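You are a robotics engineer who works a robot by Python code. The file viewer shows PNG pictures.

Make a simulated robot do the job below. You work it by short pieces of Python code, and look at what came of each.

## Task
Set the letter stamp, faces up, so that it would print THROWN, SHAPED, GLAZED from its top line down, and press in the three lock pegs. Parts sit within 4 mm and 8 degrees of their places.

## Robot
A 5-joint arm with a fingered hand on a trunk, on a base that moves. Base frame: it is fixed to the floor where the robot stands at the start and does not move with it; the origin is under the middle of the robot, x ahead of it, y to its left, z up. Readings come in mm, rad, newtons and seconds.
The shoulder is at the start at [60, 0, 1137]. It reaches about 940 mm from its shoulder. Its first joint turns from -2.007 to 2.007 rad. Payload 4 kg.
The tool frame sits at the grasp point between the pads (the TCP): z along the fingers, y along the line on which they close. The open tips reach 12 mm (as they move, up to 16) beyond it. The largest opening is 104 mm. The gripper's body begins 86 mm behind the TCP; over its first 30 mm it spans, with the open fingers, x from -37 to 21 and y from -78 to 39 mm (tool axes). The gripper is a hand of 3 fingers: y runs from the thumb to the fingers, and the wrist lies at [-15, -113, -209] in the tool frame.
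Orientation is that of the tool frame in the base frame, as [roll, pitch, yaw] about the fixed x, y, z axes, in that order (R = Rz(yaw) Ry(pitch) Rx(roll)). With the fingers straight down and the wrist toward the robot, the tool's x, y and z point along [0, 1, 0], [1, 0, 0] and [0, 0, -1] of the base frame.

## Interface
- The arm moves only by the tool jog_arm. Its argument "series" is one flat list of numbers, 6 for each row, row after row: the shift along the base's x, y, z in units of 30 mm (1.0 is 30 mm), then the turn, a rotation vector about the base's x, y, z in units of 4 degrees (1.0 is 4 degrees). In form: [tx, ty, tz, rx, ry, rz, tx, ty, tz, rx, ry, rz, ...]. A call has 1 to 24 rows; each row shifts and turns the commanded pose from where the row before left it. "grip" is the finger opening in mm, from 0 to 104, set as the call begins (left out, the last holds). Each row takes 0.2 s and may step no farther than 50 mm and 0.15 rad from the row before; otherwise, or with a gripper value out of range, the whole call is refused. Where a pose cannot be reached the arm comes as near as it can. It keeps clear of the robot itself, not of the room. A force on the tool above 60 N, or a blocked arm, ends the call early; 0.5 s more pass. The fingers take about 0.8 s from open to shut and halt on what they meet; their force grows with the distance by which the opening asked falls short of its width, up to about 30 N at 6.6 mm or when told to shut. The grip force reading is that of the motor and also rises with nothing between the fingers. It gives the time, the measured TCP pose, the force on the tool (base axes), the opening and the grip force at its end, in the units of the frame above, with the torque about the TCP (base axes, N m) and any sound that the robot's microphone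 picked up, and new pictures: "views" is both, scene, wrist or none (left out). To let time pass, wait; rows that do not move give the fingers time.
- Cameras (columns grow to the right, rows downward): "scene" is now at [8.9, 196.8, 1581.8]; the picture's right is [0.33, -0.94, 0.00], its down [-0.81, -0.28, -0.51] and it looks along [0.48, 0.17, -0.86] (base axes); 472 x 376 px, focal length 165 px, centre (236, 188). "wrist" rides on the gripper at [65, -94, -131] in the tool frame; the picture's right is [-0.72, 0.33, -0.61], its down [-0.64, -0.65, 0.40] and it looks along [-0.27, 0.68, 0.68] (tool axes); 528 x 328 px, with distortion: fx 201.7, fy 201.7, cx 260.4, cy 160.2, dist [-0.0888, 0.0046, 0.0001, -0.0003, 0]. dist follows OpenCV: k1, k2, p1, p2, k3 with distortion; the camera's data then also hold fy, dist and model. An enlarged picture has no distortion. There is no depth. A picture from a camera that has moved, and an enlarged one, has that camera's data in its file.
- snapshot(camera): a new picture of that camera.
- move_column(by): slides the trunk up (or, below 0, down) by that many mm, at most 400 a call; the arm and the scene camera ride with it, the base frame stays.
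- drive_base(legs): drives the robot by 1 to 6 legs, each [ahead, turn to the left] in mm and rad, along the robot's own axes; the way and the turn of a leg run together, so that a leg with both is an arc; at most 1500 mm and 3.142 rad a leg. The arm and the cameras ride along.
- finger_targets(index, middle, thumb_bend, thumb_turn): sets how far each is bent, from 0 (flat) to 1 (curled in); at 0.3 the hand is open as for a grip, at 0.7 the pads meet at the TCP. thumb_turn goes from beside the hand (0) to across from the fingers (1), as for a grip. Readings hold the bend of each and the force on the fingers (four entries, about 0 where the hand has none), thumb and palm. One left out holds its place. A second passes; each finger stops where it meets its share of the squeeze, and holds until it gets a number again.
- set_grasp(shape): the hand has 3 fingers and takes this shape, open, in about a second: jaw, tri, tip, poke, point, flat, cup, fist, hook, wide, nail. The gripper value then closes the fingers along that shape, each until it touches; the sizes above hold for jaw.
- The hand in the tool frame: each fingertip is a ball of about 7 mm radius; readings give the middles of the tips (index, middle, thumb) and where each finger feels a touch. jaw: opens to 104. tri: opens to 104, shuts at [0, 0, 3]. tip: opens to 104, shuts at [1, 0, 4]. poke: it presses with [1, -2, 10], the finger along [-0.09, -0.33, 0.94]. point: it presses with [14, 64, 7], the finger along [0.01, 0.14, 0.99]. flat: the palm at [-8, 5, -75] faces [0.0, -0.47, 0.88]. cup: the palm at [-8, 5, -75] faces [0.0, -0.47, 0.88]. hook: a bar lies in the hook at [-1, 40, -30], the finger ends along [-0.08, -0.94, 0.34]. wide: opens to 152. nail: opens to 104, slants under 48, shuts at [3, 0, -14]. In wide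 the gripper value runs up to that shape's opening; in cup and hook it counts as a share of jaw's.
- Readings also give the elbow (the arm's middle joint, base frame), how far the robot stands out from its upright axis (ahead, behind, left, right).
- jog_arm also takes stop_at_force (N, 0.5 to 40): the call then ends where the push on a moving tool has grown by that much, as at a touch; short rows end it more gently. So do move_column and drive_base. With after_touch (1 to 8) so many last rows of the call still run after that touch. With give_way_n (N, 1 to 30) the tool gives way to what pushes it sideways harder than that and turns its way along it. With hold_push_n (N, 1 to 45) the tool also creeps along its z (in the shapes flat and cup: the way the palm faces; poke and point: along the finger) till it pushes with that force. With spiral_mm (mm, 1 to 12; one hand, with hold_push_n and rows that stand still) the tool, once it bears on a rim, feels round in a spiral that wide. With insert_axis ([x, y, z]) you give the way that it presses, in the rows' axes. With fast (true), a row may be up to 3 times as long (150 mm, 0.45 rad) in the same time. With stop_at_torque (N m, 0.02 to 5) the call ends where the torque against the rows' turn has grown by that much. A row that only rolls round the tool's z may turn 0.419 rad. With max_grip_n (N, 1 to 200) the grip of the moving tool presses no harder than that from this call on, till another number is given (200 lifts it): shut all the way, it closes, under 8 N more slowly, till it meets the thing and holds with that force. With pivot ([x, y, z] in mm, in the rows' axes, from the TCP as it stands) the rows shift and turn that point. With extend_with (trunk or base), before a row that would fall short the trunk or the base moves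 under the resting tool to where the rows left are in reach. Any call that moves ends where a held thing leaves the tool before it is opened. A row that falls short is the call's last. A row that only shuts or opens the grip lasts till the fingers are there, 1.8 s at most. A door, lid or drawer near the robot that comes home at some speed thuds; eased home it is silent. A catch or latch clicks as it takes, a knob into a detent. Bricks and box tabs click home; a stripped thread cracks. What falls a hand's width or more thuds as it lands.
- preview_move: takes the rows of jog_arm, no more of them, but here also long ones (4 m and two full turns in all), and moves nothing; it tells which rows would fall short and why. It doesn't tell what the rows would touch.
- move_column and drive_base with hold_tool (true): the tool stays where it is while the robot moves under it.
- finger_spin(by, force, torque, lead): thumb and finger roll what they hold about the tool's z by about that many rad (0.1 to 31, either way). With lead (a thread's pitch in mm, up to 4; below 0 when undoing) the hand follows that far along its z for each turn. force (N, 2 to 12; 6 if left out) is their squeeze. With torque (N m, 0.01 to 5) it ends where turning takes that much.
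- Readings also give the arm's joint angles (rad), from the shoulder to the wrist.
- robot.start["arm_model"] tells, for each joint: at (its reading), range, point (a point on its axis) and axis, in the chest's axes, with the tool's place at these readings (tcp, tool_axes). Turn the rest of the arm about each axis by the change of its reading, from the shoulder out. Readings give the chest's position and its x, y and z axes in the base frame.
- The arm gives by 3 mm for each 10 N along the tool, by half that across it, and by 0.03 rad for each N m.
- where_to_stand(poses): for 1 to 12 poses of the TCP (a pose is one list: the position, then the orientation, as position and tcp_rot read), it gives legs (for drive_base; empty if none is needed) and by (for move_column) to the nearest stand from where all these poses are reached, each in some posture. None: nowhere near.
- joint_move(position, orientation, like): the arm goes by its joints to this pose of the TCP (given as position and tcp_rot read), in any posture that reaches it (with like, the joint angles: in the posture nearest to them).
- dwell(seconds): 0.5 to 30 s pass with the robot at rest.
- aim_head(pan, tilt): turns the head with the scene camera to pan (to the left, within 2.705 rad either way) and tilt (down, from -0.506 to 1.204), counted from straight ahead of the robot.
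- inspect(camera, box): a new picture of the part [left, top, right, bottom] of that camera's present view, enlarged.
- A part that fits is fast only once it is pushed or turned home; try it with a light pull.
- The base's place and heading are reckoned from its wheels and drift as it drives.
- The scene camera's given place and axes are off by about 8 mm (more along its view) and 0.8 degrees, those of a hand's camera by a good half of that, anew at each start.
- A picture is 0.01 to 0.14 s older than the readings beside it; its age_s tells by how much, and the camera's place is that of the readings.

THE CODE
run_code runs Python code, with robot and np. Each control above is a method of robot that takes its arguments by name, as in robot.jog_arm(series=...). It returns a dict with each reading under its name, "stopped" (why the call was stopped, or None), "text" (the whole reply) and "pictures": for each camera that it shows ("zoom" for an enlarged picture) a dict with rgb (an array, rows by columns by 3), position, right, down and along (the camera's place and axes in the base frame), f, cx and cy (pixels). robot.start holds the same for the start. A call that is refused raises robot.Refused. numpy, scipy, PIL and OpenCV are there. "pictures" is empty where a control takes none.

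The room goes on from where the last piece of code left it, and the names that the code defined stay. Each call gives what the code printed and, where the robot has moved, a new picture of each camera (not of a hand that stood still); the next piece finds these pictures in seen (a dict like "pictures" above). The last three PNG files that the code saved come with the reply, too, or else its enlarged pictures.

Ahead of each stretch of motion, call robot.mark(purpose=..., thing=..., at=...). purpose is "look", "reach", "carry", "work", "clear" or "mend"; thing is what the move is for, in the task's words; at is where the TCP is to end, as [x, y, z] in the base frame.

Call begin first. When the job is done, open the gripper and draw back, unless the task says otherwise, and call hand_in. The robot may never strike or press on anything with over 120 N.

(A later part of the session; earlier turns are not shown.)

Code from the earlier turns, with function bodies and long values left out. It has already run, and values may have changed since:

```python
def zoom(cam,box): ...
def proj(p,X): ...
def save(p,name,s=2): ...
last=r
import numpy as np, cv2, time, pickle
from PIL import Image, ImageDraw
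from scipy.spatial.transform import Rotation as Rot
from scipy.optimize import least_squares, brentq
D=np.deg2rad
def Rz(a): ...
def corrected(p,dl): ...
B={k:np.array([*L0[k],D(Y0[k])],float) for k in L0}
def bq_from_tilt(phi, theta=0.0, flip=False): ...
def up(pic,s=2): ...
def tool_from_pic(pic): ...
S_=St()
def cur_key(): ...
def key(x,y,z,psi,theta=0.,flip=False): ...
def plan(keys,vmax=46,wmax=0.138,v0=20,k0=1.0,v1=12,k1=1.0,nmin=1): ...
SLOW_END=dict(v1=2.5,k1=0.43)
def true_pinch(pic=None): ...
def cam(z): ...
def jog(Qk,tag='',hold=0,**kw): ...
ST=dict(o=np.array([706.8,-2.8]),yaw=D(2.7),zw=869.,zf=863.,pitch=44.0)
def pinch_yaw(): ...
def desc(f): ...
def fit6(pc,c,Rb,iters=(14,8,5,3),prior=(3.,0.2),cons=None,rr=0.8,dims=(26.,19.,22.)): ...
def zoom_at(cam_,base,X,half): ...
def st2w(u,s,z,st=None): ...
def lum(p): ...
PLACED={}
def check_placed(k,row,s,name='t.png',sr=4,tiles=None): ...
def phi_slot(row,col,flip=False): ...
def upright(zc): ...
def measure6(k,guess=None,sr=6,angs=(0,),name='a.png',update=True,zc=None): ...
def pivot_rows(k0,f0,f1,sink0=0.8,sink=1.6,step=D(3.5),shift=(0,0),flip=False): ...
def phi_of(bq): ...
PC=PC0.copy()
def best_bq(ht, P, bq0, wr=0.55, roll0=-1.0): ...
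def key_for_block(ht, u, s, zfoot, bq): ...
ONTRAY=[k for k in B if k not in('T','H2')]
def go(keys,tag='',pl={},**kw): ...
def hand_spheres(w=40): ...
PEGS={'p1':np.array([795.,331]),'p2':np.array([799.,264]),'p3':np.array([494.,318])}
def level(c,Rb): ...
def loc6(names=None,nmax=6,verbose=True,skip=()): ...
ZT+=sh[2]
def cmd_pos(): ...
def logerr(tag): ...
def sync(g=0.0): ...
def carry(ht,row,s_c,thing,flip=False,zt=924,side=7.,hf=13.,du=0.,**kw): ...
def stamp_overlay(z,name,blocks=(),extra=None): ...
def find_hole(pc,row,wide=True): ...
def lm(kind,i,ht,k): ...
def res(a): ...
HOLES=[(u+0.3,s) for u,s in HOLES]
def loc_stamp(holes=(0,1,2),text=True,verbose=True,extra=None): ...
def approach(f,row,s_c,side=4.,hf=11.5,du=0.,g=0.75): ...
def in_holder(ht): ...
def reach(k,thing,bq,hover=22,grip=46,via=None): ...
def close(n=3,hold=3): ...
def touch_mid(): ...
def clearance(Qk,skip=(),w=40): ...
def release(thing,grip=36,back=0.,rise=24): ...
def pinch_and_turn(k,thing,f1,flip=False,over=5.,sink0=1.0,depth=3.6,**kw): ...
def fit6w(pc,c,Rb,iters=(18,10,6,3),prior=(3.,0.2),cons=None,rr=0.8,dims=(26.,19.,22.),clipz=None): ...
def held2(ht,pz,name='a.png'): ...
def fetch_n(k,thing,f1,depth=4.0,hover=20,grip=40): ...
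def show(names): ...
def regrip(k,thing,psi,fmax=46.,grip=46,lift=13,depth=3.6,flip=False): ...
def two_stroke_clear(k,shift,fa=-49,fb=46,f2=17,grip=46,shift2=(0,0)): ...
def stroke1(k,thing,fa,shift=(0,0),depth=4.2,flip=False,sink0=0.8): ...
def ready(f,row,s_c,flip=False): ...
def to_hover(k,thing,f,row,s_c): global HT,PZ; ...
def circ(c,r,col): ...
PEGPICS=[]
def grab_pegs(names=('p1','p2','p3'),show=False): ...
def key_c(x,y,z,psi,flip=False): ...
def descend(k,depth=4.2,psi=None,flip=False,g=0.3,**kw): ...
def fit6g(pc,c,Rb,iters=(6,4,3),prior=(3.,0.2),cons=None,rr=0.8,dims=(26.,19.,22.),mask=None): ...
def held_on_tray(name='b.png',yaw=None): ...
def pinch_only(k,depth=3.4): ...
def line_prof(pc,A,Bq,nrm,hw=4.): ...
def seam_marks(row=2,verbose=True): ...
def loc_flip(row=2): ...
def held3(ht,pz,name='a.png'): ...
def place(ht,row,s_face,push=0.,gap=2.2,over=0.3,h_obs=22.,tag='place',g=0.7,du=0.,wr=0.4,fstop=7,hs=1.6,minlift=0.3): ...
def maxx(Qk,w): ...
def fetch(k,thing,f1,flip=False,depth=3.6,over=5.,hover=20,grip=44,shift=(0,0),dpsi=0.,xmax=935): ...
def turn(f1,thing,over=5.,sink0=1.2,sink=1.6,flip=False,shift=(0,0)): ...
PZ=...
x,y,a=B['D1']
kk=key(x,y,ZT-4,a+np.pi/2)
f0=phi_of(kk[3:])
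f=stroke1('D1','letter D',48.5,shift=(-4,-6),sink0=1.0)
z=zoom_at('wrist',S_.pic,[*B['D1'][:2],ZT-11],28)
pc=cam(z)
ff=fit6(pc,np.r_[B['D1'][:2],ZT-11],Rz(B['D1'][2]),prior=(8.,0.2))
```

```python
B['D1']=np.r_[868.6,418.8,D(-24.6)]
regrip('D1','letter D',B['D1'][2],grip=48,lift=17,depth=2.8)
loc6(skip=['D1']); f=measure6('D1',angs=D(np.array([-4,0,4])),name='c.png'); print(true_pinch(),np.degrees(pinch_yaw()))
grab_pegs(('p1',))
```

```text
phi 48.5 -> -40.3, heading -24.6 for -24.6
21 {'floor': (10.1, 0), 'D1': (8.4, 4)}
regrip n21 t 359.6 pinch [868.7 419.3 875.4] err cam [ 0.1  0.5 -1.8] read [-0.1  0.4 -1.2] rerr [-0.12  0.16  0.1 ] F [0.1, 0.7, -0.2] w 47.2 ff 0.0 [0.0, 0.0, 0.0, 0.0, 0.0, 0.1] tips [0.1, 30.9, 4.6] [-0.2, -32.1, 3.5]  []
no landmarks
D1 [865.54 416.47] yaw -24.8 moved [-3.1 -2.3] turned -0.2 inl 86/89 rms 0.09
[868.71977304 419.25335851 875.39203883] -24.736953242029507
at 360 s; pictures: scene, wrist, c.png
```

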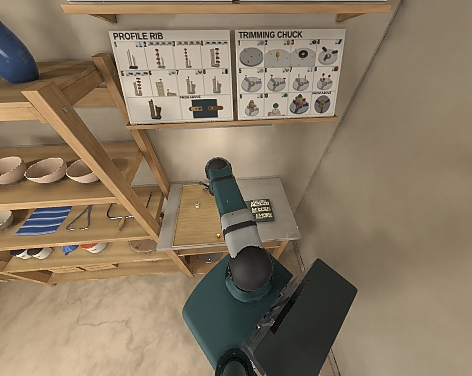

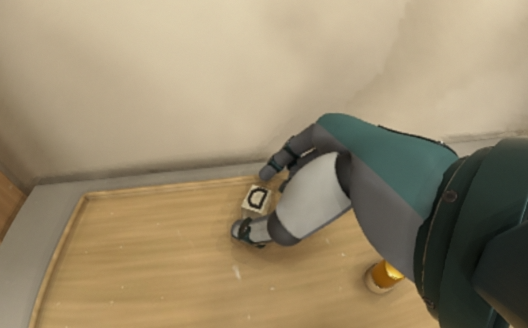

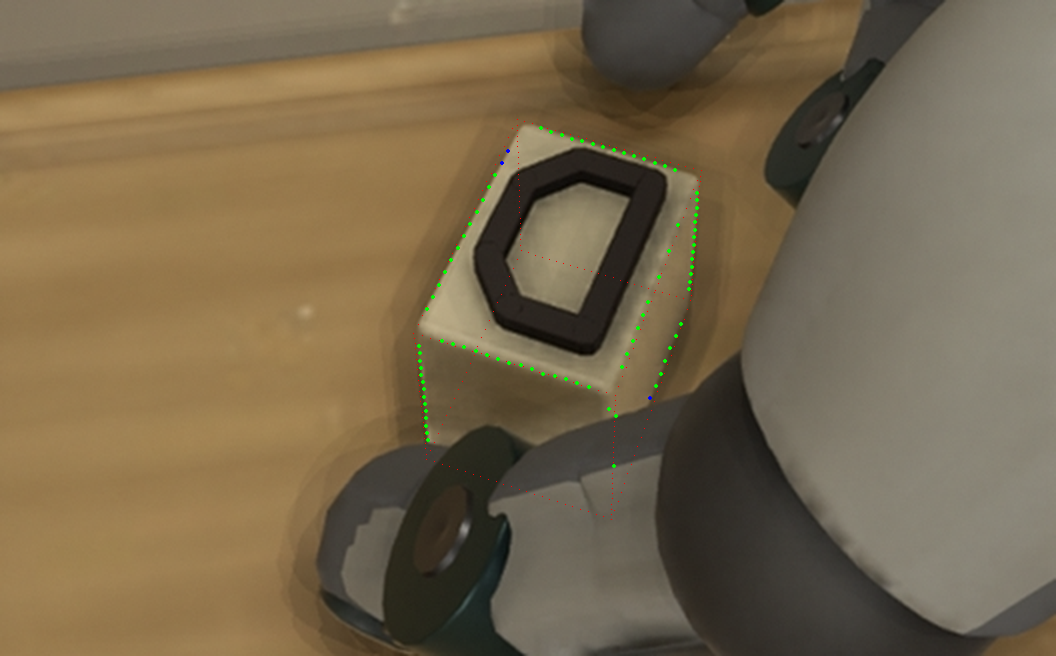

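```python
k='D1'; x,y,a=B[k]; e=true_pinch()-[x,y,ZT-2.8]; print(e); sync(); k0=cur_key(); k0[:2]-=0.9*e[:2]; k0[2]-=0.7*e[2]
jog([k0],'close',hold=4,grip=0,max_grip_n=3)
turn(phi_slot(2,5)+D(0.5),'letter D',over=6,sink0=1.0,sink=1.7,shift=(-1,-6)); loc6(skip=[k]); f=held_on_tray('b.png'); print(ready(f,2,105.3))
```

```text
[ 3.17565244  2.78199475 -1.80038395]
close n5 t 361.1 pinch [865.7 418.6 877.3] err cam [-0.6  2.6 -0.9] read [-1.   1.  -0.5] rerr [ 0.12  0.23 -0.09] F [-0.2, -0.7, 0.1] w 22.1 ff 2.9 [2.5, 0.0, 0.0, 0.0, 2.6, 0.0] tips [0.3, 19.3, 2.8] [-0.1, -18.1, 2.9]  ['mean force: [-0.33, 0.07, -0.1]', 'touch: [[-0.5, 14.2, 3.8], -, [-0.7, -11.9, 2.7]]']
pivot n17 t 365.0 pinch [865.5 409.4 876.4] err cam [ 0.6 -0.9  1.5] read [ 0.   0.6 -0.3] rerr [ 0.02  0.05 -0.18] F [-0.5, -0.7, 0.3] w 20.8 ff 1.0 [2.2, 0.0, 0.0, 0.0, 2.1, 0.0] tips [0.3, 19.3, 2.8] [0.1, -19.0, 2.6]  ['touch: [[-0.2, 13.9, 4.4], -, [0.6, -11.9, 4.2]]']
no landmarks
on tray top [868.54 409.75 880.38] roll 0.1 pitch -0.3 yaw 35.4 h 22.0 inl 107/109 rms 0.09 | pinch in block [-2.72  1.45  6.98] shifts -0.9 -2.9 pinch yaw 35.3 tool c [ 0.6   1.36 10.71] tips mid y 0.2
at slot roll,pitch,yaw [ 0.5 -0.1  0.3]
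True
at 365 s; pictures: scene, wrist, b.png
```

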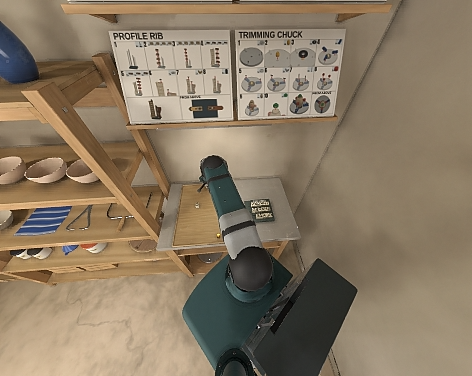

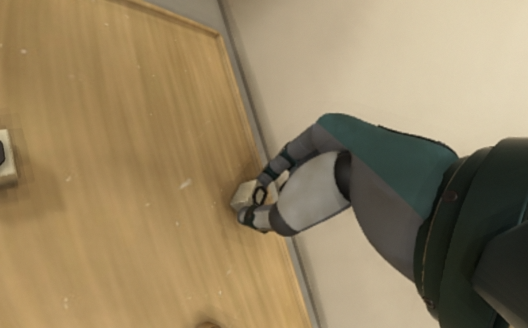

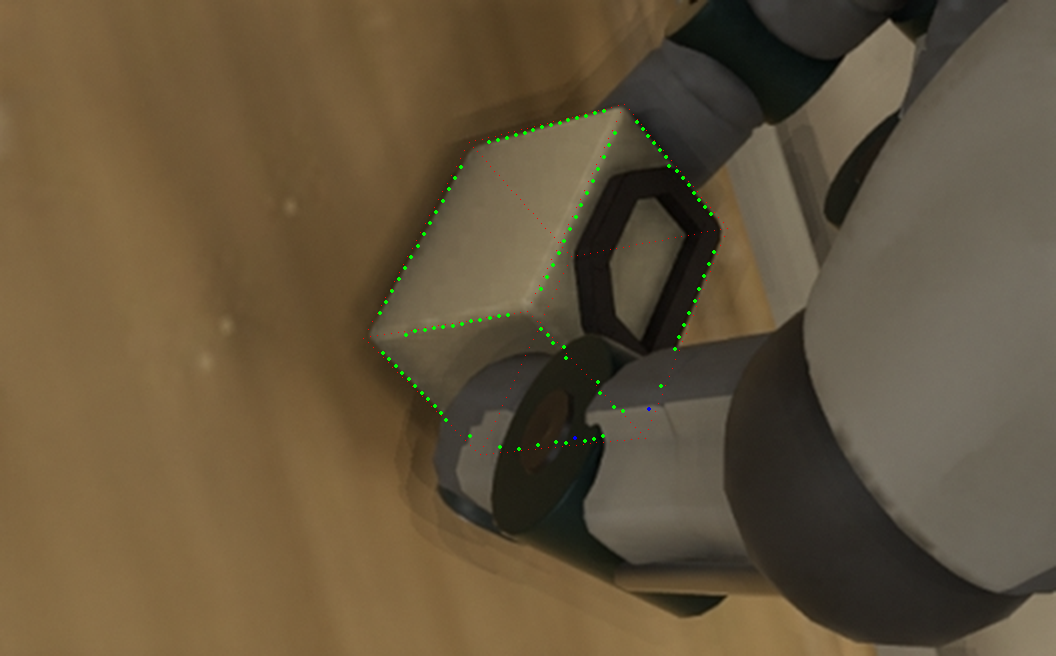

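```python
HT=f['tool']; PZ=f['pin'][2]; ONTRAY.remove('D1')
carry(HT,2,105.3,'letter D',zt=934,side=5,hf=13,grip=0,max_grip_n=3); loc_stamp(); f=held3(HT,PZ)
```

```text
bq [ 51.3 -20.8] block roll,pitch,yaw [ 0.5 -0.1  0.3]
{'floor': (30.4, 0), '@D2': (7.8, 0)}
carry n15 t 368.4 pinch [606.8 102.1 897.2] err cam [ 1.2 -2.  -0.1] read [ 0.7 -1.5 -0.5] rerr [ 0.03 -0.12 -0.34] F [0.5, 0.6, 0.0] w 19.3 ff 3.3 [3.6, 0.0, 0.0, 0.1, 3.6, 0.1] tips [0.3, 19.3, 2.8] [-0.2, -18.4, 3.6]  ['touch: [[0.1, 14.4, 3.7], -, [-0.3, -12.2, 3.6]]']
loc ['h0', 'h1', 'h2'] [ 0.09 -0.63 -1.65] [ 0.04  0.   -0.01] res 0.5 0.32 pinch [-90.63 110.63 898.42] err [ 0.46 -0.92  1.17]
held top [609.13 102.46 902.78] roll -4.7 pitch 0.1 yaw 1.7 h 22.0 inl 69/71 rms 0.07 | pinch in block [-2.96  1.21  6.72] shifts -0.9 -2.0 pinch yaw 3.8 tool c [ 0.05  1.48 10.45] touch mid 1.1
foot centre [-87.77 107.9   14.59] lowest 13.8
at 368 s; pictures: scene, wrist, a.png
```

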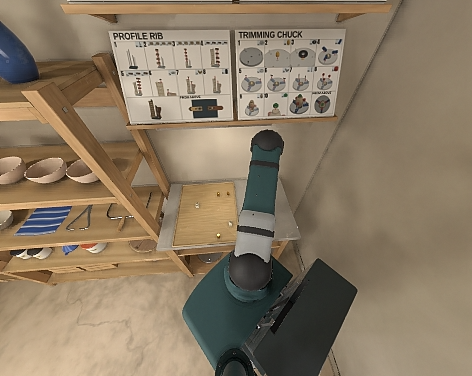

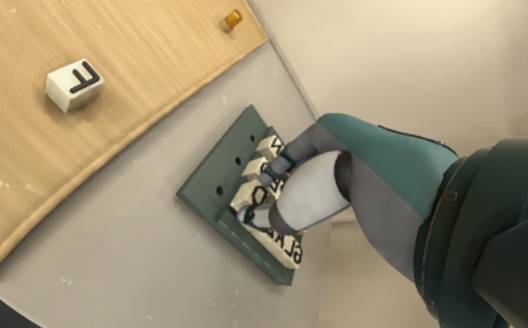

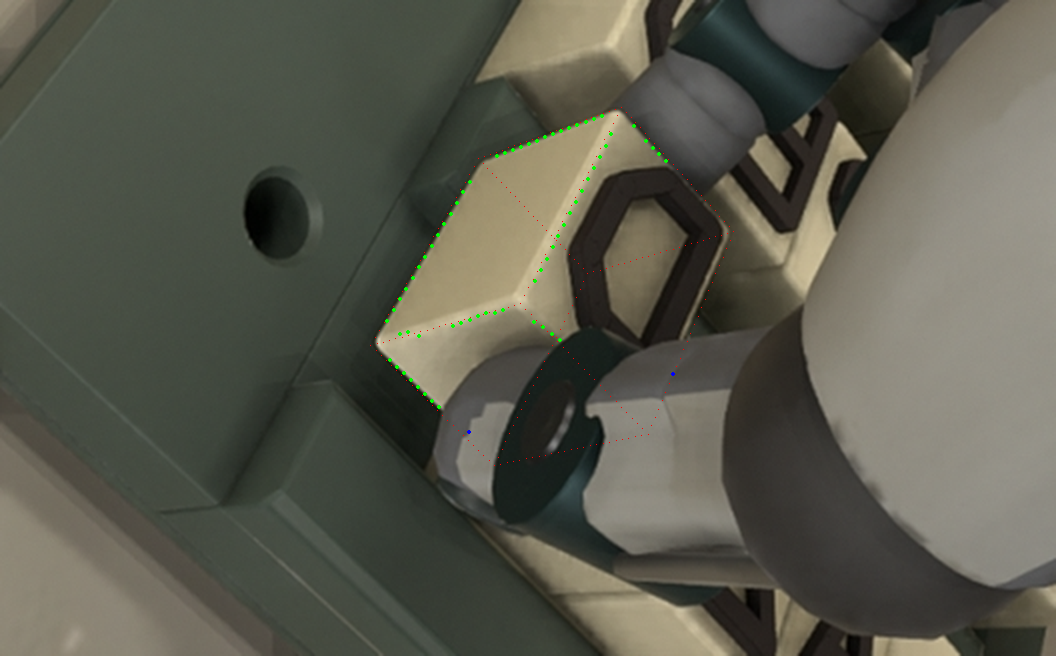

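```python
place(f['tool'],2,95.5,push=0.5,over=1.8,wr=0.4); loc_stamp(); f2=held2(f['tool'],PZ)
```

```text
block roll,pitch,yaw [-5.3  0.2 -0.5]
foot above floor at the end 0.3
place n9 t 370.3 pinch [606.4  99.8 884.9] err cam [0.6 0.4 0.1] read [-0.2  1.2 -0.5] rerr [ 0.18 -0.04 -0.24] F [-0.1, 0.0, 0.2] w 19.2 ff 3.1 [3.7, 0.1, 0.0, 0.0, 3.6, 0.0] tips [0.3, 19.3, 2.8] [-0.2, -18.4, 3.6]  ['touch: [[-0.9, 14.5, 4.1], -, [0.5, -10.8, 4.5]]']
loc ['h0', 'h1', 'h2'] [-0.85  0.21 -1.36] [ 0.02 -0.02 -0.01] res 0.3 0.2 pinch [-91.93 108.11 884.96] err [-0.77  1.3   0.21]
held top [608.07  99.41 889.34] roll -4.2 pitch 0.1 yaw 2.8 h 22.0 inl 60/60 rms 0.07 | pinch in block [-3.03  1.71  6.73] shifts 0.5 -0.1 pinch yaw 3.9 tool c [-0.28  1.58 10.53] touch mid 1.5
foot centre [-88.93 105.11   1.14] lowest 0.4
at 370 s; pictures: scene, wrist, a.png
```

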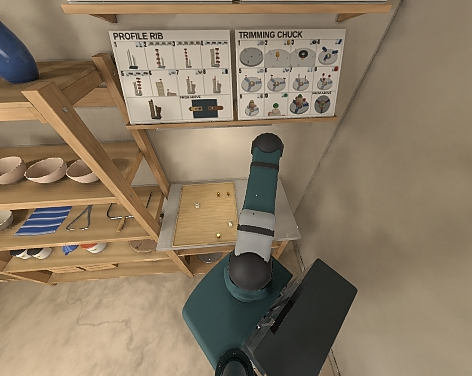

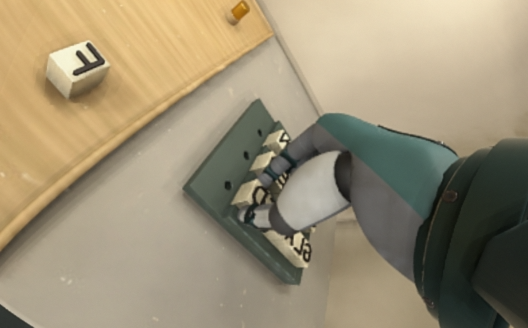

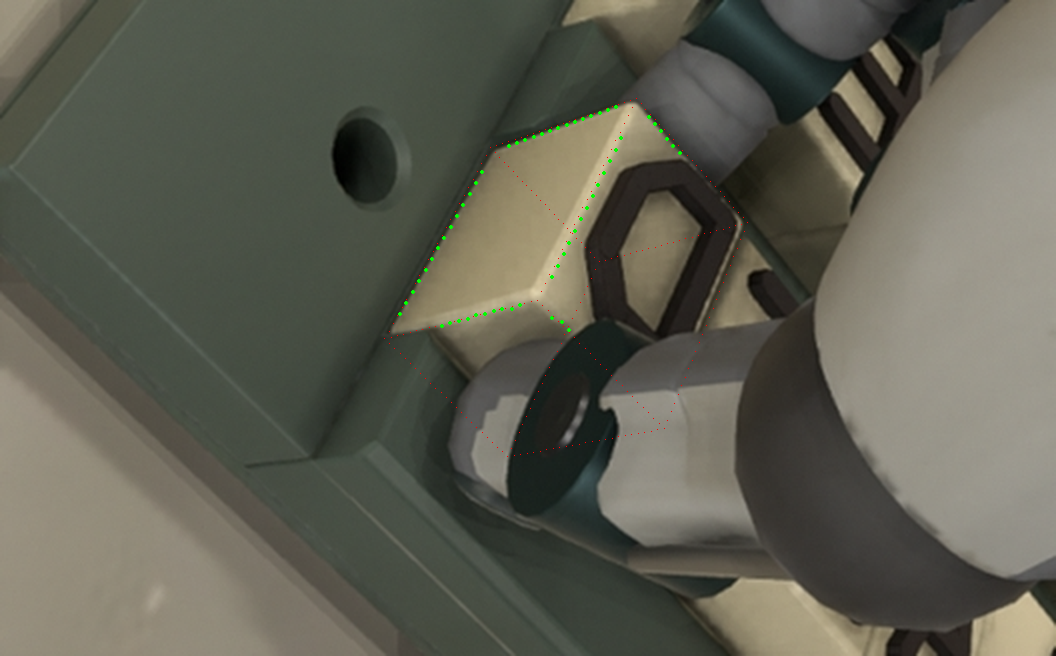

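```python
release('letter D',grip=29.5,back=0.0); loc_stamp(); PLACED['D1']=check_placed('D1',2,105.3)
stamp_overlay(zoom_at('wrist',S_.pic,st2w(-55,95,885),55),'c.png',blocks=[PLACED['D1'],PLACED['D2'],PLACED['N']])
sc=robot.snapshot(camera='scene')['pictures']['scene']; zs=zoom('scene',[195,178,275,242]); save(zs,'b.png',2)
```

```text
release n6 t 371.8 pinch [603.8 101.2 909.7] err cam [-1.8 -0.7  2. ] read [-0.9 -0.6  1.3] rerr [-0.04 -0.03 -0.15] F [-0.3, -0.1, -0.5] w 27.5 ff 0.1 [0.0, 0.0, 0.1, 0.1, 0.1, 0.0] tips [0.3, 21.8, 3.7] [0.0, -22.9, 2.6]  []
loc ['h0', 'h1', 'h2'] [-0.09 -0.17 -1.08] [0.02 0.   0.  ] res 0.2 0.12 pinch [-93.7  109.34 910.33] err [-2.51 -0.01  2.63]
D1 u -0.30 s 104.88 free z -0.6 roll 1.5 pitch 1.4 yaw -0.6 85
at 372 s; pictures: scene, wrist, t.png, c.png, b.png
```

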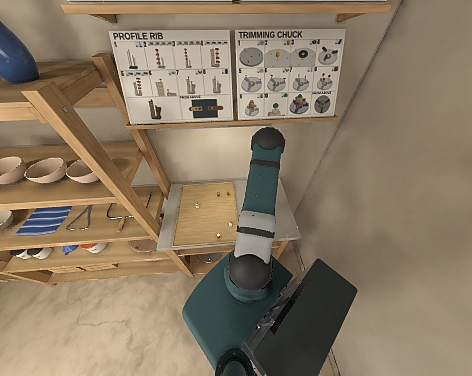

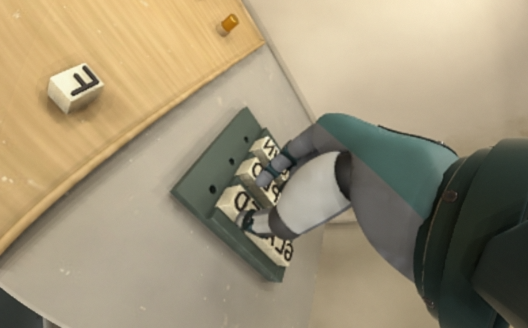

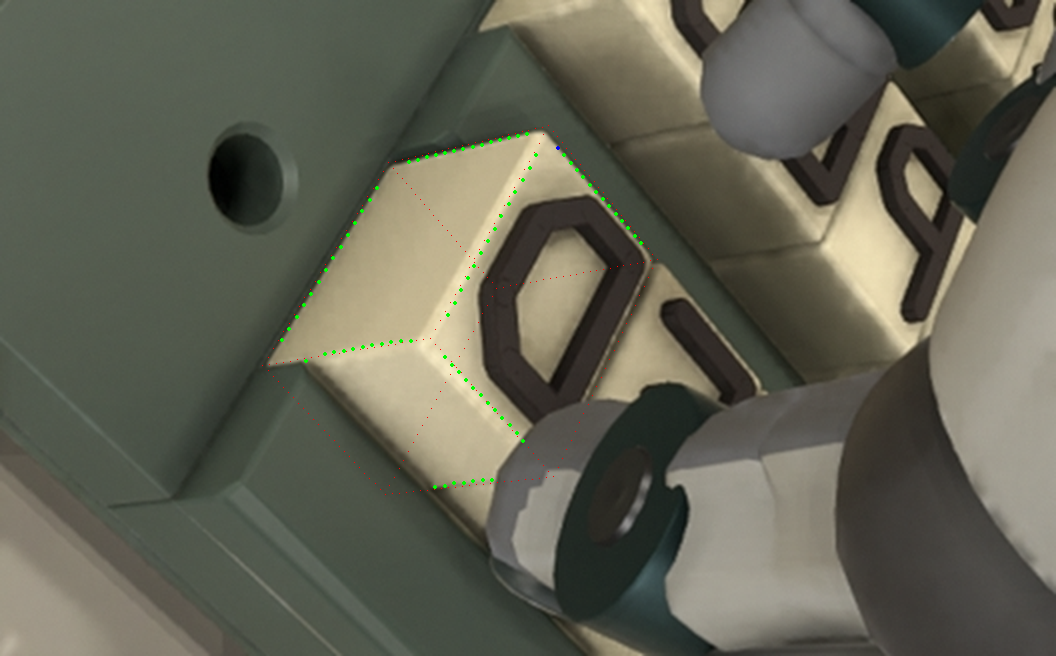

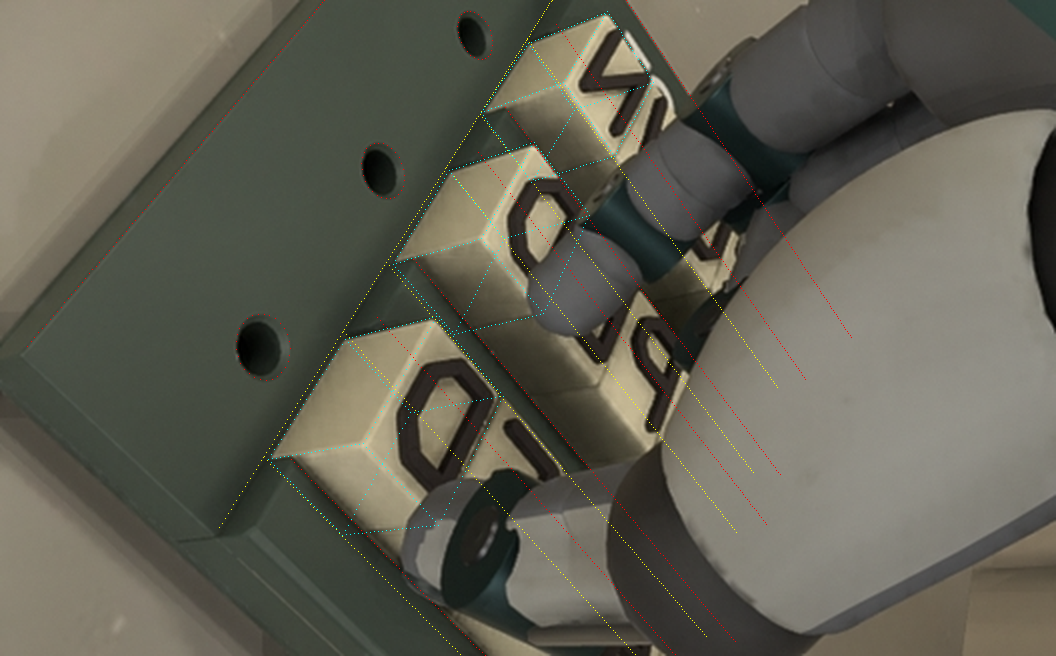

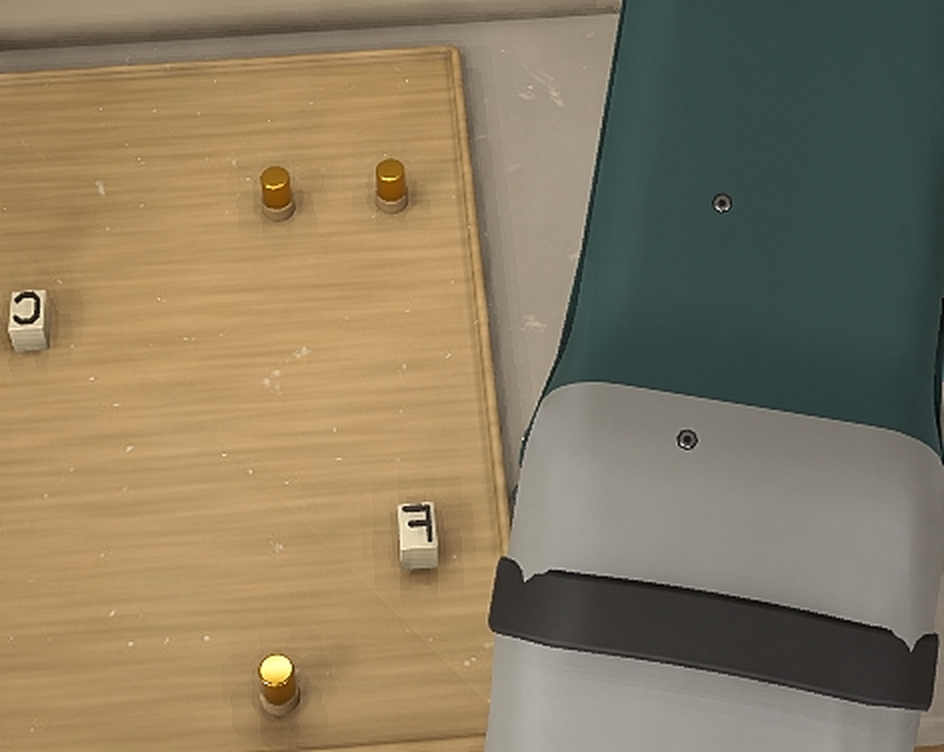

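```python
print([(n,np.round(pc['position']).tolist()) for n,pc in PEGPICS])
def brass_mask(pc):
    im=cv2.GaussianBlur(pc['rgb'].astype(np.float32),(0,0),0.7); sat=1-im[...,2]/(im[...,0]+1e-3)
    return sat
tiles=[]
for n,pc in PEGPICS:
    s=brass_mask(pc); m=(s>0.70); t=pc['rgb'].copy(); cs,_=cv2.findContours(m.astype(np.uint8),cv2.RETR_EXTERNAL,cv2.CHAIN_APPROX_NONE); cv2.drawContours(t,cs,-1,(0,0,255),1); tiles.append(cv2.resize(t,(352,219),interpolation=cv2.INTER_AREA))
while len(tiles)%4: tiles.append(tiles[0]*0)
Image.fromarray(np.vstack([np.hstack(tiles[i:i+4]) for i in range(0,len(tiles),4)])).save('a.png')
```

```text
[('p1', [709.0, 289.0, 979.0]), ('p2', [709.0, 289.0, 979.0]), ('p1', [723.0, 298.0, 995.0]), ('p2', [723.0, 298.0, 995.0]), ('p1', [555.0, 335.0, 1024.0]), ('p3', [717.0, -82.0, 1014.0]), ('p3', [455.0, 382.0, 1012.0]), ('p3', [417.0, 323.0, 933.0]), ('p2', [793.0, 379.0, 1030.0]), ('p1', [729.0, 382.0, 987.0]), ('p1', [747.0, 336.0, 984.0]), ('p2', [747.0, 336.0, 984.0]), ('p1', [763.0, 425.0, 1024.0])]
at 372 s; pictures: a.png
```

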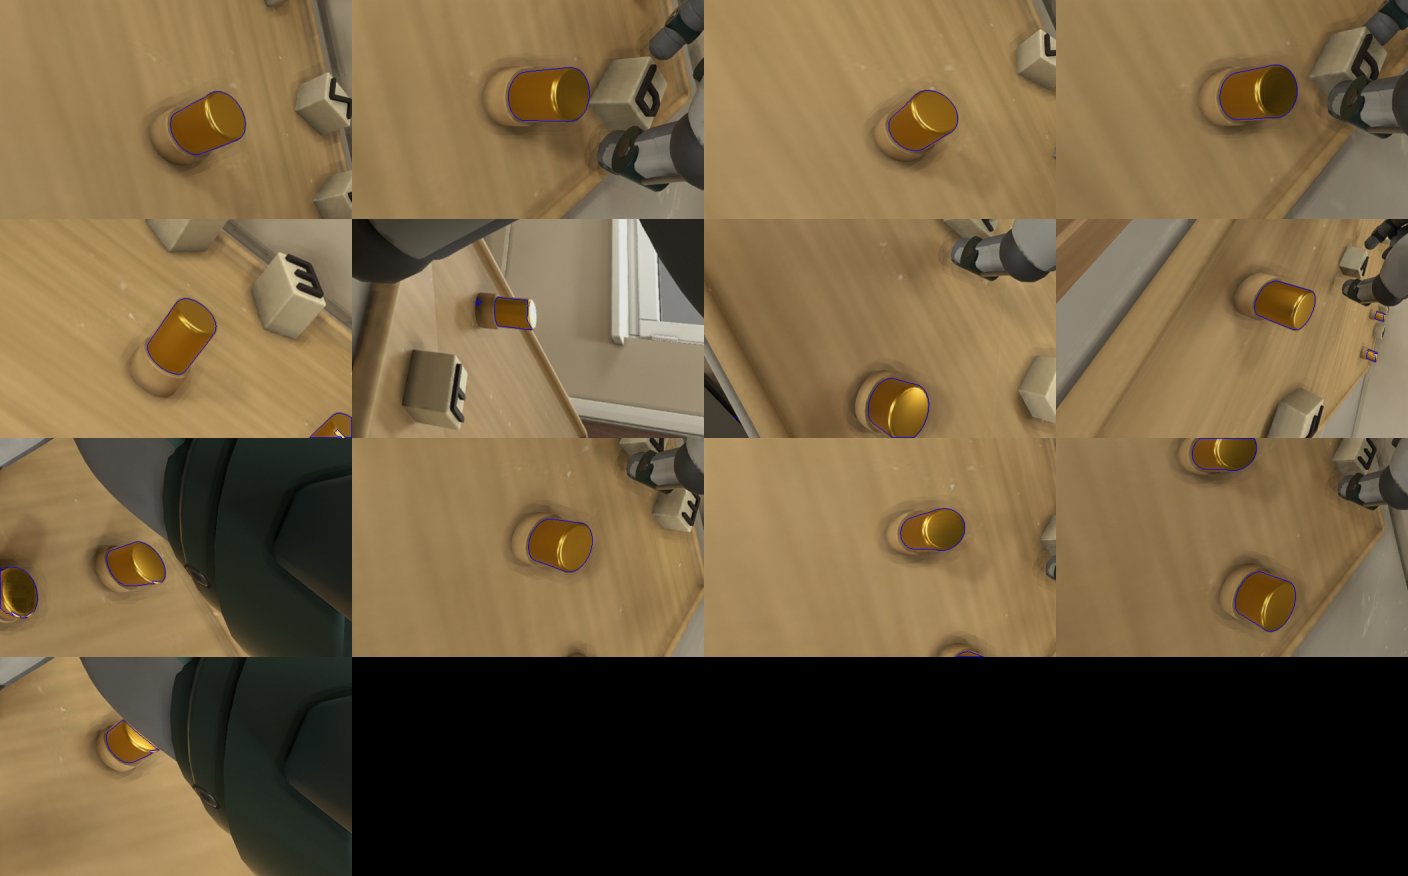

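```python
TH=np.linspace(0,2*np.pi,48,endpoint=False); DIRS=np.c_[np.cos(TH),np.sin(TH)]
def peg_contour(pc,X,thr=0.70):
    s=cv2.resize(brass_mask(pc),None,fx=4,fy=4,interpolation=cv2.INTER_CUBIC); m=(s>thr).astype(np.uint8)
    m=cv2.morphologyEx(m,cv2.MORPH_OPEN,np.ones((5,5),np.uint8))
    cs,_=cv2.findContours(m,cv2.RETR_EXTERNAL,cv2.CHAIN_APPROX_NONE); uv=proj(pc,X)*4
    cs=[c[:,0] for c in cs if cv2.contourArea(c)>3000]; c=min(cs,key=lambda c:np.linalg.norm(c.mean(0)-uv))
    return (c+.5)/4-.5
def cyl_pts(c,axis,r,h,rho=1.0):
    axis=np.array(axis,float)/np.linalg.norm(axis); e1=np.cross(axis,[0,1.,0]); e1/=np.linalg.norm(e1); e2=np.cross(axis,e1); t=np.linspace(0,2*np.pi,90,endpoint=False); ring=np.cos(t)[:,None]*e1+np.sin(t)[:,None]*e2
    out=[]
    for a in np.linspace(0,np.pi/2,5):
        out.append(c+axis*(-rho+rho*np.sin(a))+ring*(r-rho+rho*np.cos(a))); out.append(c+axis*(-h+rho-rho*np.sin(a))+ring*(r-rho+rho*np.cos(a)))
    return np.concatenate(out)
use=[0,1,2,3,4,6,7,8,9,10,11]; OBS=[]
for i in use:
    n,pc=PEGPICS[i]; c=peg_contour(pc,[*PEGS[n],ZT+3]); OBS.append((n,pc,(c@DIRS.T).max(0)))
idx={'p1':0,'p2':1,'p3':2}
def res(a):
    r,zt,h,rho=a[:4]; out=[]
    for j,(n,pc,sup) in enumerate(OBS):
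        d=a[10+3*j:13+3*j]; P=cyl_pts(np.r_[a[4+2*idx[n]:6+2*idx[n]],zt]-d,[0,0,1],r,h,rho); uv=proj(pc,P)
        out+=[((uv@DIRS.T).max(0)-sup)/0.7,d/0.8]
    return np.concatenate(out)
a0=np.r_[8.5,ZT+14,22,1.2,PEGS['p1'],PEGS['p2'],PEGS['p3'],np.zeros(3*len(OBS))]
s=least_squares(res,a0,loss='soft_l1'); print(s.x[:10].round(2),'zt-ZT',s.x[1]-ZT,'bottom above tray',s.x[1]-s.x[2]-(ZT-22)); print(s.x[10:].reshape(-1,3).round(1)); print(np.sqrt((s.fun.reshape(len(OBS),-1)[:,:48]**2).mean(1)).round(2))
```

```text
[8.0000e+00 8.8922e+02 1.9430e+01 4.0000e-02 7.9407e+02 3.2969e+02
 7.9778e+02 2.6365e+02 4.9107e+02 3.1800e+02] zt-ZT 9.226424163439788 bottom above tray 11.79490528954716
[[ 0.4  0.4 -0.2]
 [ 0.4  0.4 -0. ]
 [-0.   0.3  0.1]
 [ 0.   0.3  0.1]
 [-0.4 -0.1  1.2]
 [ 0.4  0.1 -0.4]
 [-0.4 -0.1 -0.6]
 [-0.6 -0.7  0.3]
 [ 0.2 -0.6 -0. ]
 [-0.1 -0.   0. ]
 [ 0.1 -0.2 -0.1]]
[0.37 0.29 0.42 0.33 0.65 1.74 0.29 0.44 0.33 0.64 0.29]
at 372 s; pictures: none, as the robot has not moved
```

```python
PEGS['p1']=s.x[4:6].copy(); PEGS['p2']=s.x[6:8].copy(); PEGS['p3']=s.x[8:10].copy(); PZT=889.4; PH=19.8; PR=8.0
def hull2(uv): return cv2.convexHull(uv.astype(np.float32))[:,0]
def sdist(poly,P):
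    A=poly; Bq=np.roll(poly,-1,0); t=Bq-A; L=np.linalg.norm(t,axis=1); ok=L>1e-3; A=A[ok]; t=t[ok]/L[ok,None]; n=np.c_[t[:,1],-t[:,0]]
    if np.mean(((A-poly.mean(0))*n).sum(1))<0: n=-n
    return (P@n.T-(A*n).sum(1)).max(1)
def thumb_poly(pc):
    p,R=tool_from_pic(corrected(S_.pic,S_.v)); T=np.array(last['fingertips'][2]); u=Rot.random(150,random_state=1).apply([1,0,0])
    return [hull2(proj(pc,np.concatenate([p+R@(T+c)+u*r for c,r in pr]))) for pr in ((([0,0,0],9.),([0,-9,-20],12.5)),(([0,-9,-20],12.5),([2,-12,-46],16.)))]
def peg_fit(top,axis,name='a.png',pin=None,prior=(2.5,0.1),upright_z=None,thumb=True,half=32,free_pin=False,thr=0.66,pc=None,cons=None):
    top=np.array(top,float); axis=np.array(axis,float)
    if pc is None: pc=cam(zoom_at('wrist',S_.pic,top-axis*(15 if pin else 10),half))
    P=peg_contour(pc,top-axis*10,thr)[::6]
    H,W=pc['rgb'].shape[:2]; P=P[(P[:,0]>2)&(P[:,1]>2)&(P[:,0]<W-3)&(P[:,1]<H-3)]
    if thumb:
        for tp in thumb_poly(pc): P=P[sdist(tp,P)>0]
    pxmm=np.linalg.norm(proj(pc,top+np.array(pc['down']))-proj(pc,top))
    def geo(a):
        ax=Rot.from_rotvec([a[3],a[4],0]).apply(axis); c=top+a[:3]-axis*6+ax*6; polys=[hull2(proj(pc,cyl_pts(c,ax,PR,PH,0.7)))]
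        if pin: polys.append(hull2(proj(pc,cyl_pts(c-ax*(PH-1),ax,pin[0]+a[5],pin[1]+1+a[6],0.8))))
        return c,ax,polys
    def res(a,fs):
        c,ax,polys=geo(a); d=np.min([sdist(q,P) for q in polys],0)/pxmm/0.12; d=np.sign(d)*fs*np.sqrt(np.log1p((d/fs)**2))*0.35
        out=[d,a[:3]/prior[0],a[3:5]/prior[1],a[5:7]/(2. if free_pin else 0.01)]
        if upright_z is not None: out+=[[(c[2]-upright_z)/0.03],ax[:2]/0.001]
        if cons is not None: out.append(cons(c,ax))
        return np.concatenate(out)
    a=np.zeros(7)
    for fs in (12,4,1.5): a=least_squares(res,a,args=(fs,),diff_step=None,x_scale=[1,1,1,.03,.03,.3,.3],jac=lambda a,fs:np.stack([(res(a+e,fs)-res(a-e,fs))/(2*e.sum()) for e in np.diag([.05,.05,.05,.002,.002,.02,.02])],1)).x
    c,ax,polys=geo(a); d=np.min([sdist(q,P) for q in polys],0)/pxmm; inl=np.abs(d)<0.3
    if name:
        im=up(pc); dr=ImageDraw.Draw(im)
        for q in polys: dr.line([tuple(v) for v in (np.r_[q,q[:1]]+.5)*2],fill=(255,0,0))
        for (u,v),o in zip((P+.5)*2,inl): dr.ellipse([u-1,v-1,u+1,v+1],fill=(0,255,0) if o else (0,0,255))
        im.save(name)
    print('peg top',c.round(2),'tilt',np.degrees(ax[:2]).round(1),'inl %d/%d rms %.2f'%(inl.sum(),len(inl),np.sqrt(np.mean(d[inl]**2))),('pin r %.2f len %.2f'%(pin[0]+a[5],pin[1]+a[6])) if pin else '')
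    return dict(c=c,ax=ax,inl=inl,pc=pc,a=a)
BQP=bq_from_tilt(D(10))
def reach_peg(n,zt=930,hover=17,grip=38,keys=None):
    sync(); k0=cur_key(); x,y=PEGS[n]; robot.mark(purpose='reach',thing='lock peg',at=[x,y,PZT-6])
    dxy=np.array([x,y])-k0[:2]; e=dxy/np.linalg.norm(dxy); bq=np.array(BQP); m=lambda t:k0[3:]+t*(bq-k0[3:])
    keys=keys or [np.r_[k0[:2]+e*35,zt-8,m(0.1)],np.r_[k0[:2]+dxy/2,zt,m(0.55)],np.r_[np.array([x,y])-e*25,zt-6,bq],np.r_[x,y,PZT+hover,bq]]; pl=dict(v0=20,v1=3,k1=0.6)
    cl=clearance(plan([k0]+keys,**pl),w=grip,skip=[n]); print(cl); assert min(v[0] for v in cl.values())>2
    return go(keys,'to '+n,pl=pl,grip=grip)
reach_peg('p2')
fp=peg_fit([*PEGS['p2'],PZT],[0,0,1],upright_z=PZT)
```

```text
{'floor': (39.6, 0)}
to p2 n9 t 374.0 pinch [799.6 263.5 906.9] err cam [ 1.8 -0.1  0.5] read [ 0.2 -1.7  0.5] rerr [ 0.07 -0.06 -0.27] F [-0.5, -0.1, -0.3] w 34.3 ff 0.0 [0.0, 0.0, 0.1, 0.0, 0.1, 0.0] tips [-0.2, 25.7, 4.8] [-0.1, -25.9, 2.2]  []
peg top [798.5  264.48 889.41] tilt [ 0. -0.] inl 159/210 rms 0.12
at 374 s; pictures: scene, wrist, a.png
```

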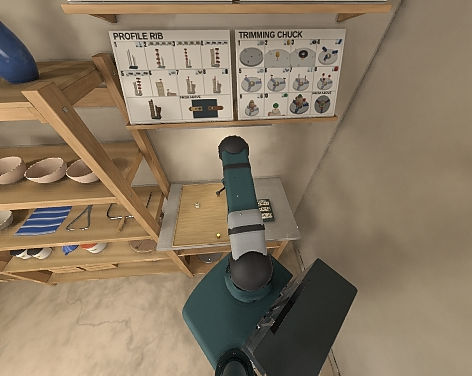

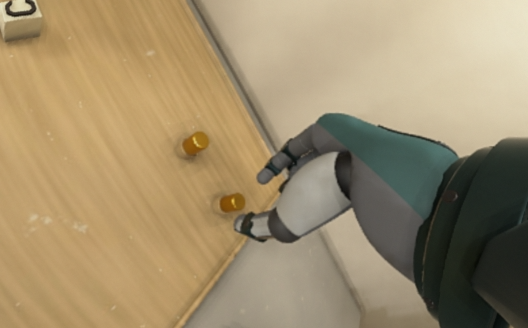

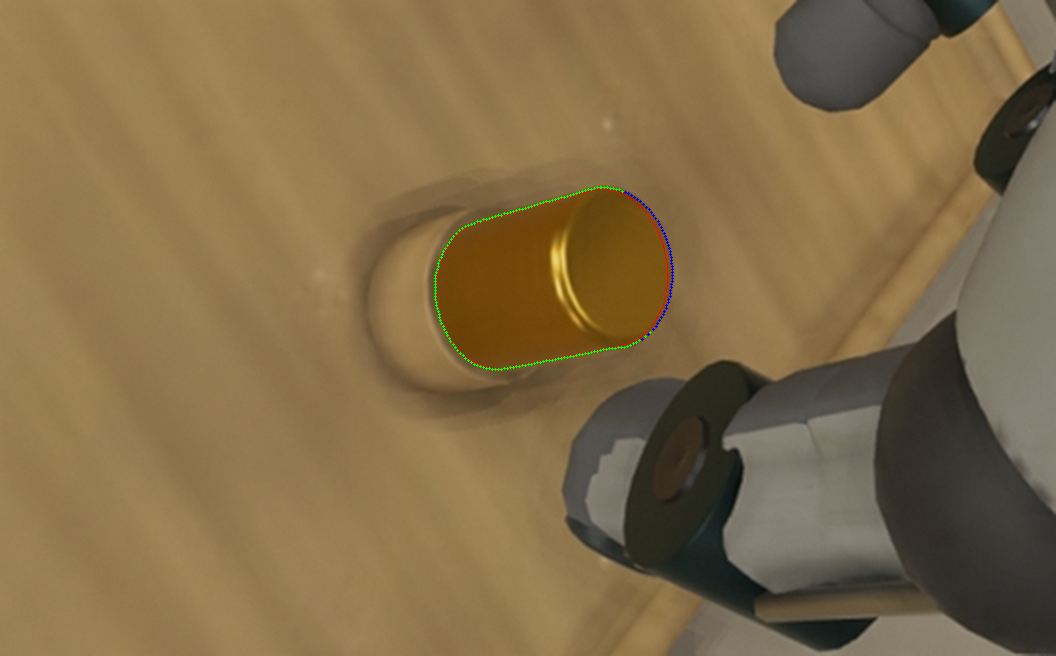

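```python
PH=20.25; PZT=889.7
def peg_down(n,depth=6.):
    fp=peg_fit([*PEGS[n],PZT],[0,0,1],upright_z=PZT,name=None); e=true_pinch()-fp['c']; print('pinch - peg top',e.round(1))
    sync(); k0=cur_key(); rel=0.5*e+0.5*(k0[:3]-np.r_[PEGS[n],PZT]); kk=k0.copy(); kk[:3]+=-rel+[0,0,-depth]
    go([kk],'down',pl=dict(v0=8,**SLOW_END))
    fp=peg_fit([*PEGS[n],PZT],[0,0,1],upright_z=PZT); e=true_pinch()-fp['c']; y=S_.R[:,1]; l=np.array([-y[1],y[0],0])
    print('pinch - peg top: along %.1f left %.1f z %.1f'%(e@y,e@l,e[2])); return e
e=peg_down('p2')
```

```text
peg top [798.65 264.41 889.71] tilt [ 0. -0.] inl 209/209 rms 0.12 
pinch - peg top [ 0.9 -0.9 17.2]
down n4 t 375.2 pinch [798.2 264.2 885.7] err cam [ 0.9 -0.1  2.3] read [ 1.  -0.7  1.7] rerr [ 0.2  -0.08 -0.31] F [0.3, -0.8, 0.6] w 34.3 ff 0.0 [0.1, 0.0, 0.1, 0.1, 0.1, 0.0] tips [-0.2, 25.7, 4.8] [-0.1, -25.9, 2.2]  []
peg top [798.75 263.34 889.71] tilt [0. 0.] inl 160/167 rms 0.14 
pinch - peg top: along -0.3 left 1.0 z -4.0
at 375 s; pictures: scene, wrist, a.png
```

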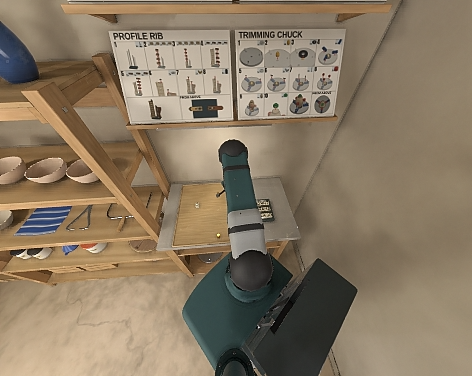

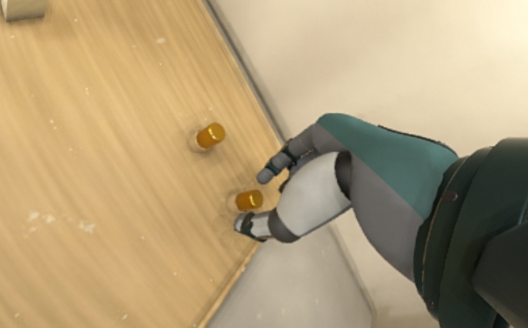

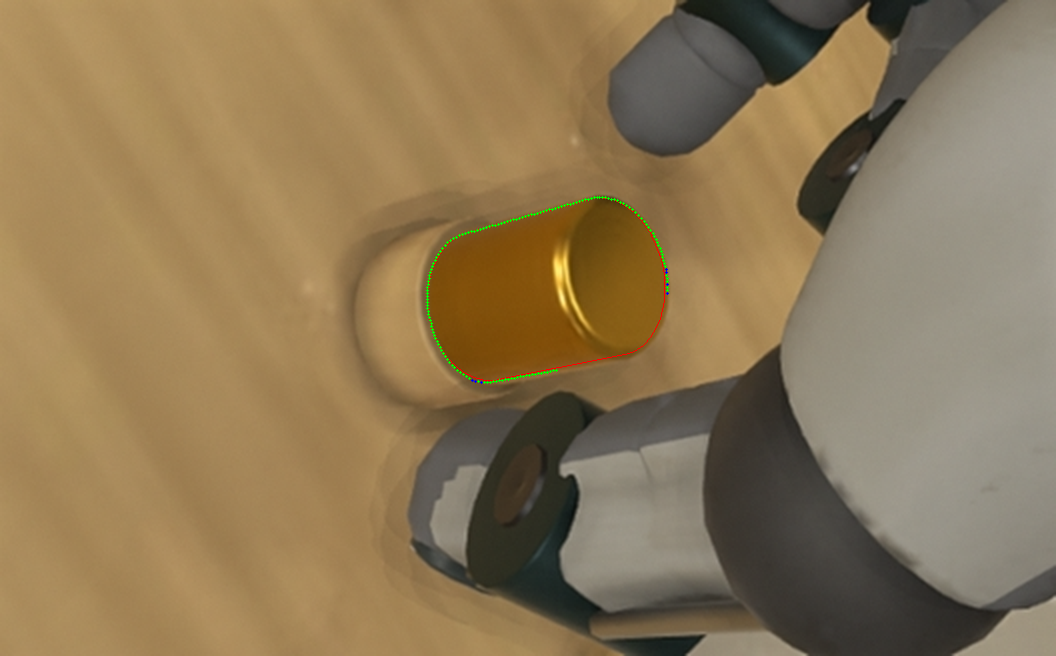

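```python
def peg_close(n,e,depth=6.):
    sync(); k0=cur_key(); d=-(e-[0,0,-depth]); k0[:3]+=d*[0.5,0.5,0.7]
    jog([k0],'close',hold=4,grip=0,max_grip_n=5)
    fp=peg_fit([*PEGS[n],PZT],[0,0,1],prior=(1.5,0.06),cons=lambda c,ax:[(c[2]-PZT)/0.3]); p,R=tool_from_pic(corrected(S_.pic,S_.v))
    ht=(R.T@(fp['c']-p),R.T@fp['ax']); print('in tool: top',ht[0].round(2),'axis',ht[1].round(3),'axis at pinch level',(ht[0]+ht[1]*(PC[2]-ht[0][2])/ht[1][2]).round(2),'touch mid %.1f'%touch_mid()); return ht
HP=peg_close('p2',e)
```

```text
close n5 t 376.7 pinch [798.3 263.1 882.1] err cam [ 0.7 -0.8  0.2] read [ 0.6 -1.3  0.7] rerr [ 0.12 -0.02 -0.18] F [-0.9, 0.3, 0.1] w 11.0 ff 5.0 [5.1, 0.1, 0.1, 0.0, 6.1, 0.1] tips [0.3, 12.8, 3.4] [-0.3, -13.4, 2.4]  ['mean force: [-0.44, -0.45, -0.04]', 'touch: [[0.9, 10.0, 3.4], -, [-0.1, -8.2, 3.9]]']
peg top [798.99 263.69 889.74] tilt [0.5 1.1] inl 107/109 rms 0.04 
in tool: top [-0.58 -0.55 -4.02] axis [-0.156  0.015 -0.988] axis at pinch level [ 0.62 -0.67  3.6 ] touch mid 0.6
at 377 s; pictures: scene, wrist, a.png
```

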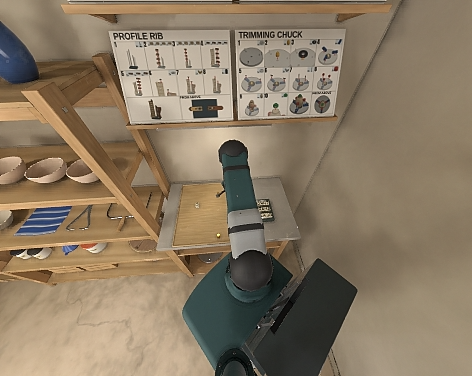

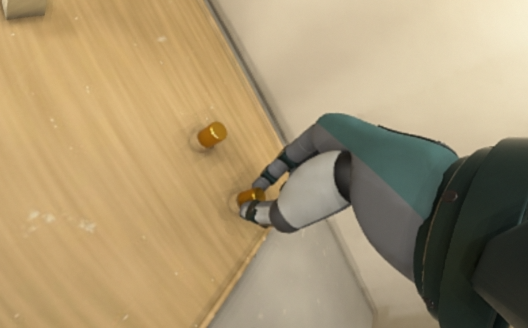

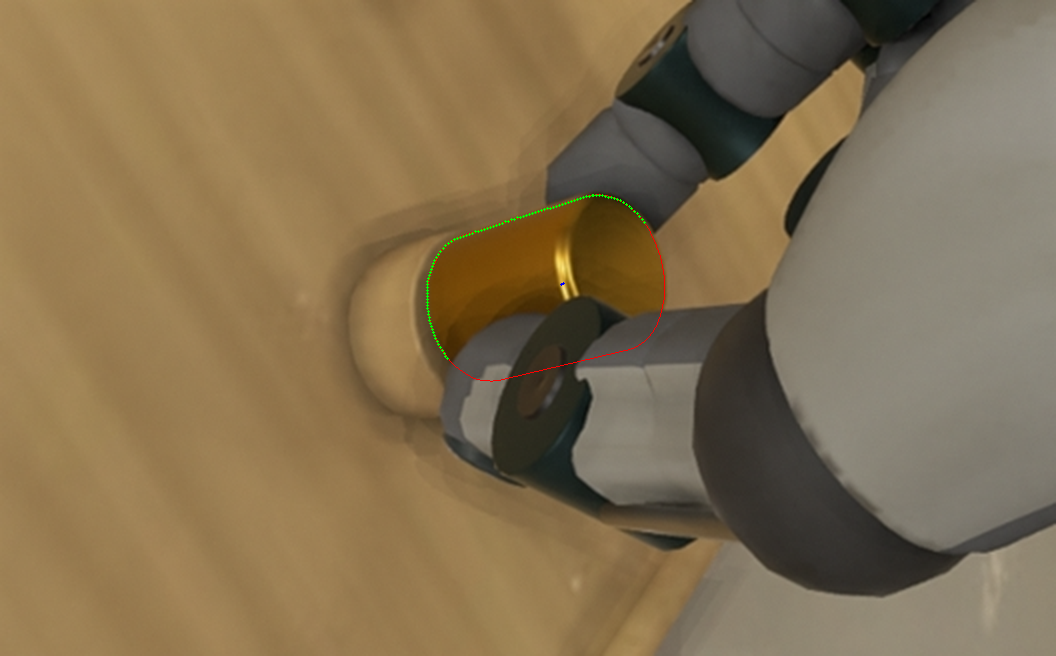

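```python
sync(); k0=cur_key(); robot.mark(purpose='carry',thing='lock peg',at=list(st2w(*HOLES[0],ST['zf']+13)))
jog([k0+[0,0,h,0,0] for h in (2,6,12,19,24,26)],'lift',stop_at_force=8)
p,R=tool_from_pic(corrected(S_.pic,S_.v))
fp=peg_fit(p+R@HP[0],R@HP[1],pin=(4.0,11.),free_pin=True,prior=(0.8,0.06))
```

```text
lift n6 t 378.4 pinch [797.9 263.9 908.9] err cam [ 0.3 -0.1  1.1] read [ 0.8 -0.   0.5] rerr [ 0.12 -0.11 -0.22] F [0.3, 0.1, -1.1] w 10.6 ff 4.6 [5.3, 0.0, 0.1, 0.0, 5.3, 0.0] tips [0.3, 12.8, 3.4] [-0.3, -13.4, 2.4]  ['touch: [[1.3, 9.3, 3.6], -, [0.0, -8.3, 3.8]]']
peg top [798.33 264.53 916.55] tilt [0.2 1.1] inl 115/119 rms 0.05 pin r 3.73 len 8.11
at 378 s; pictures: scene, wrist, a.png
```

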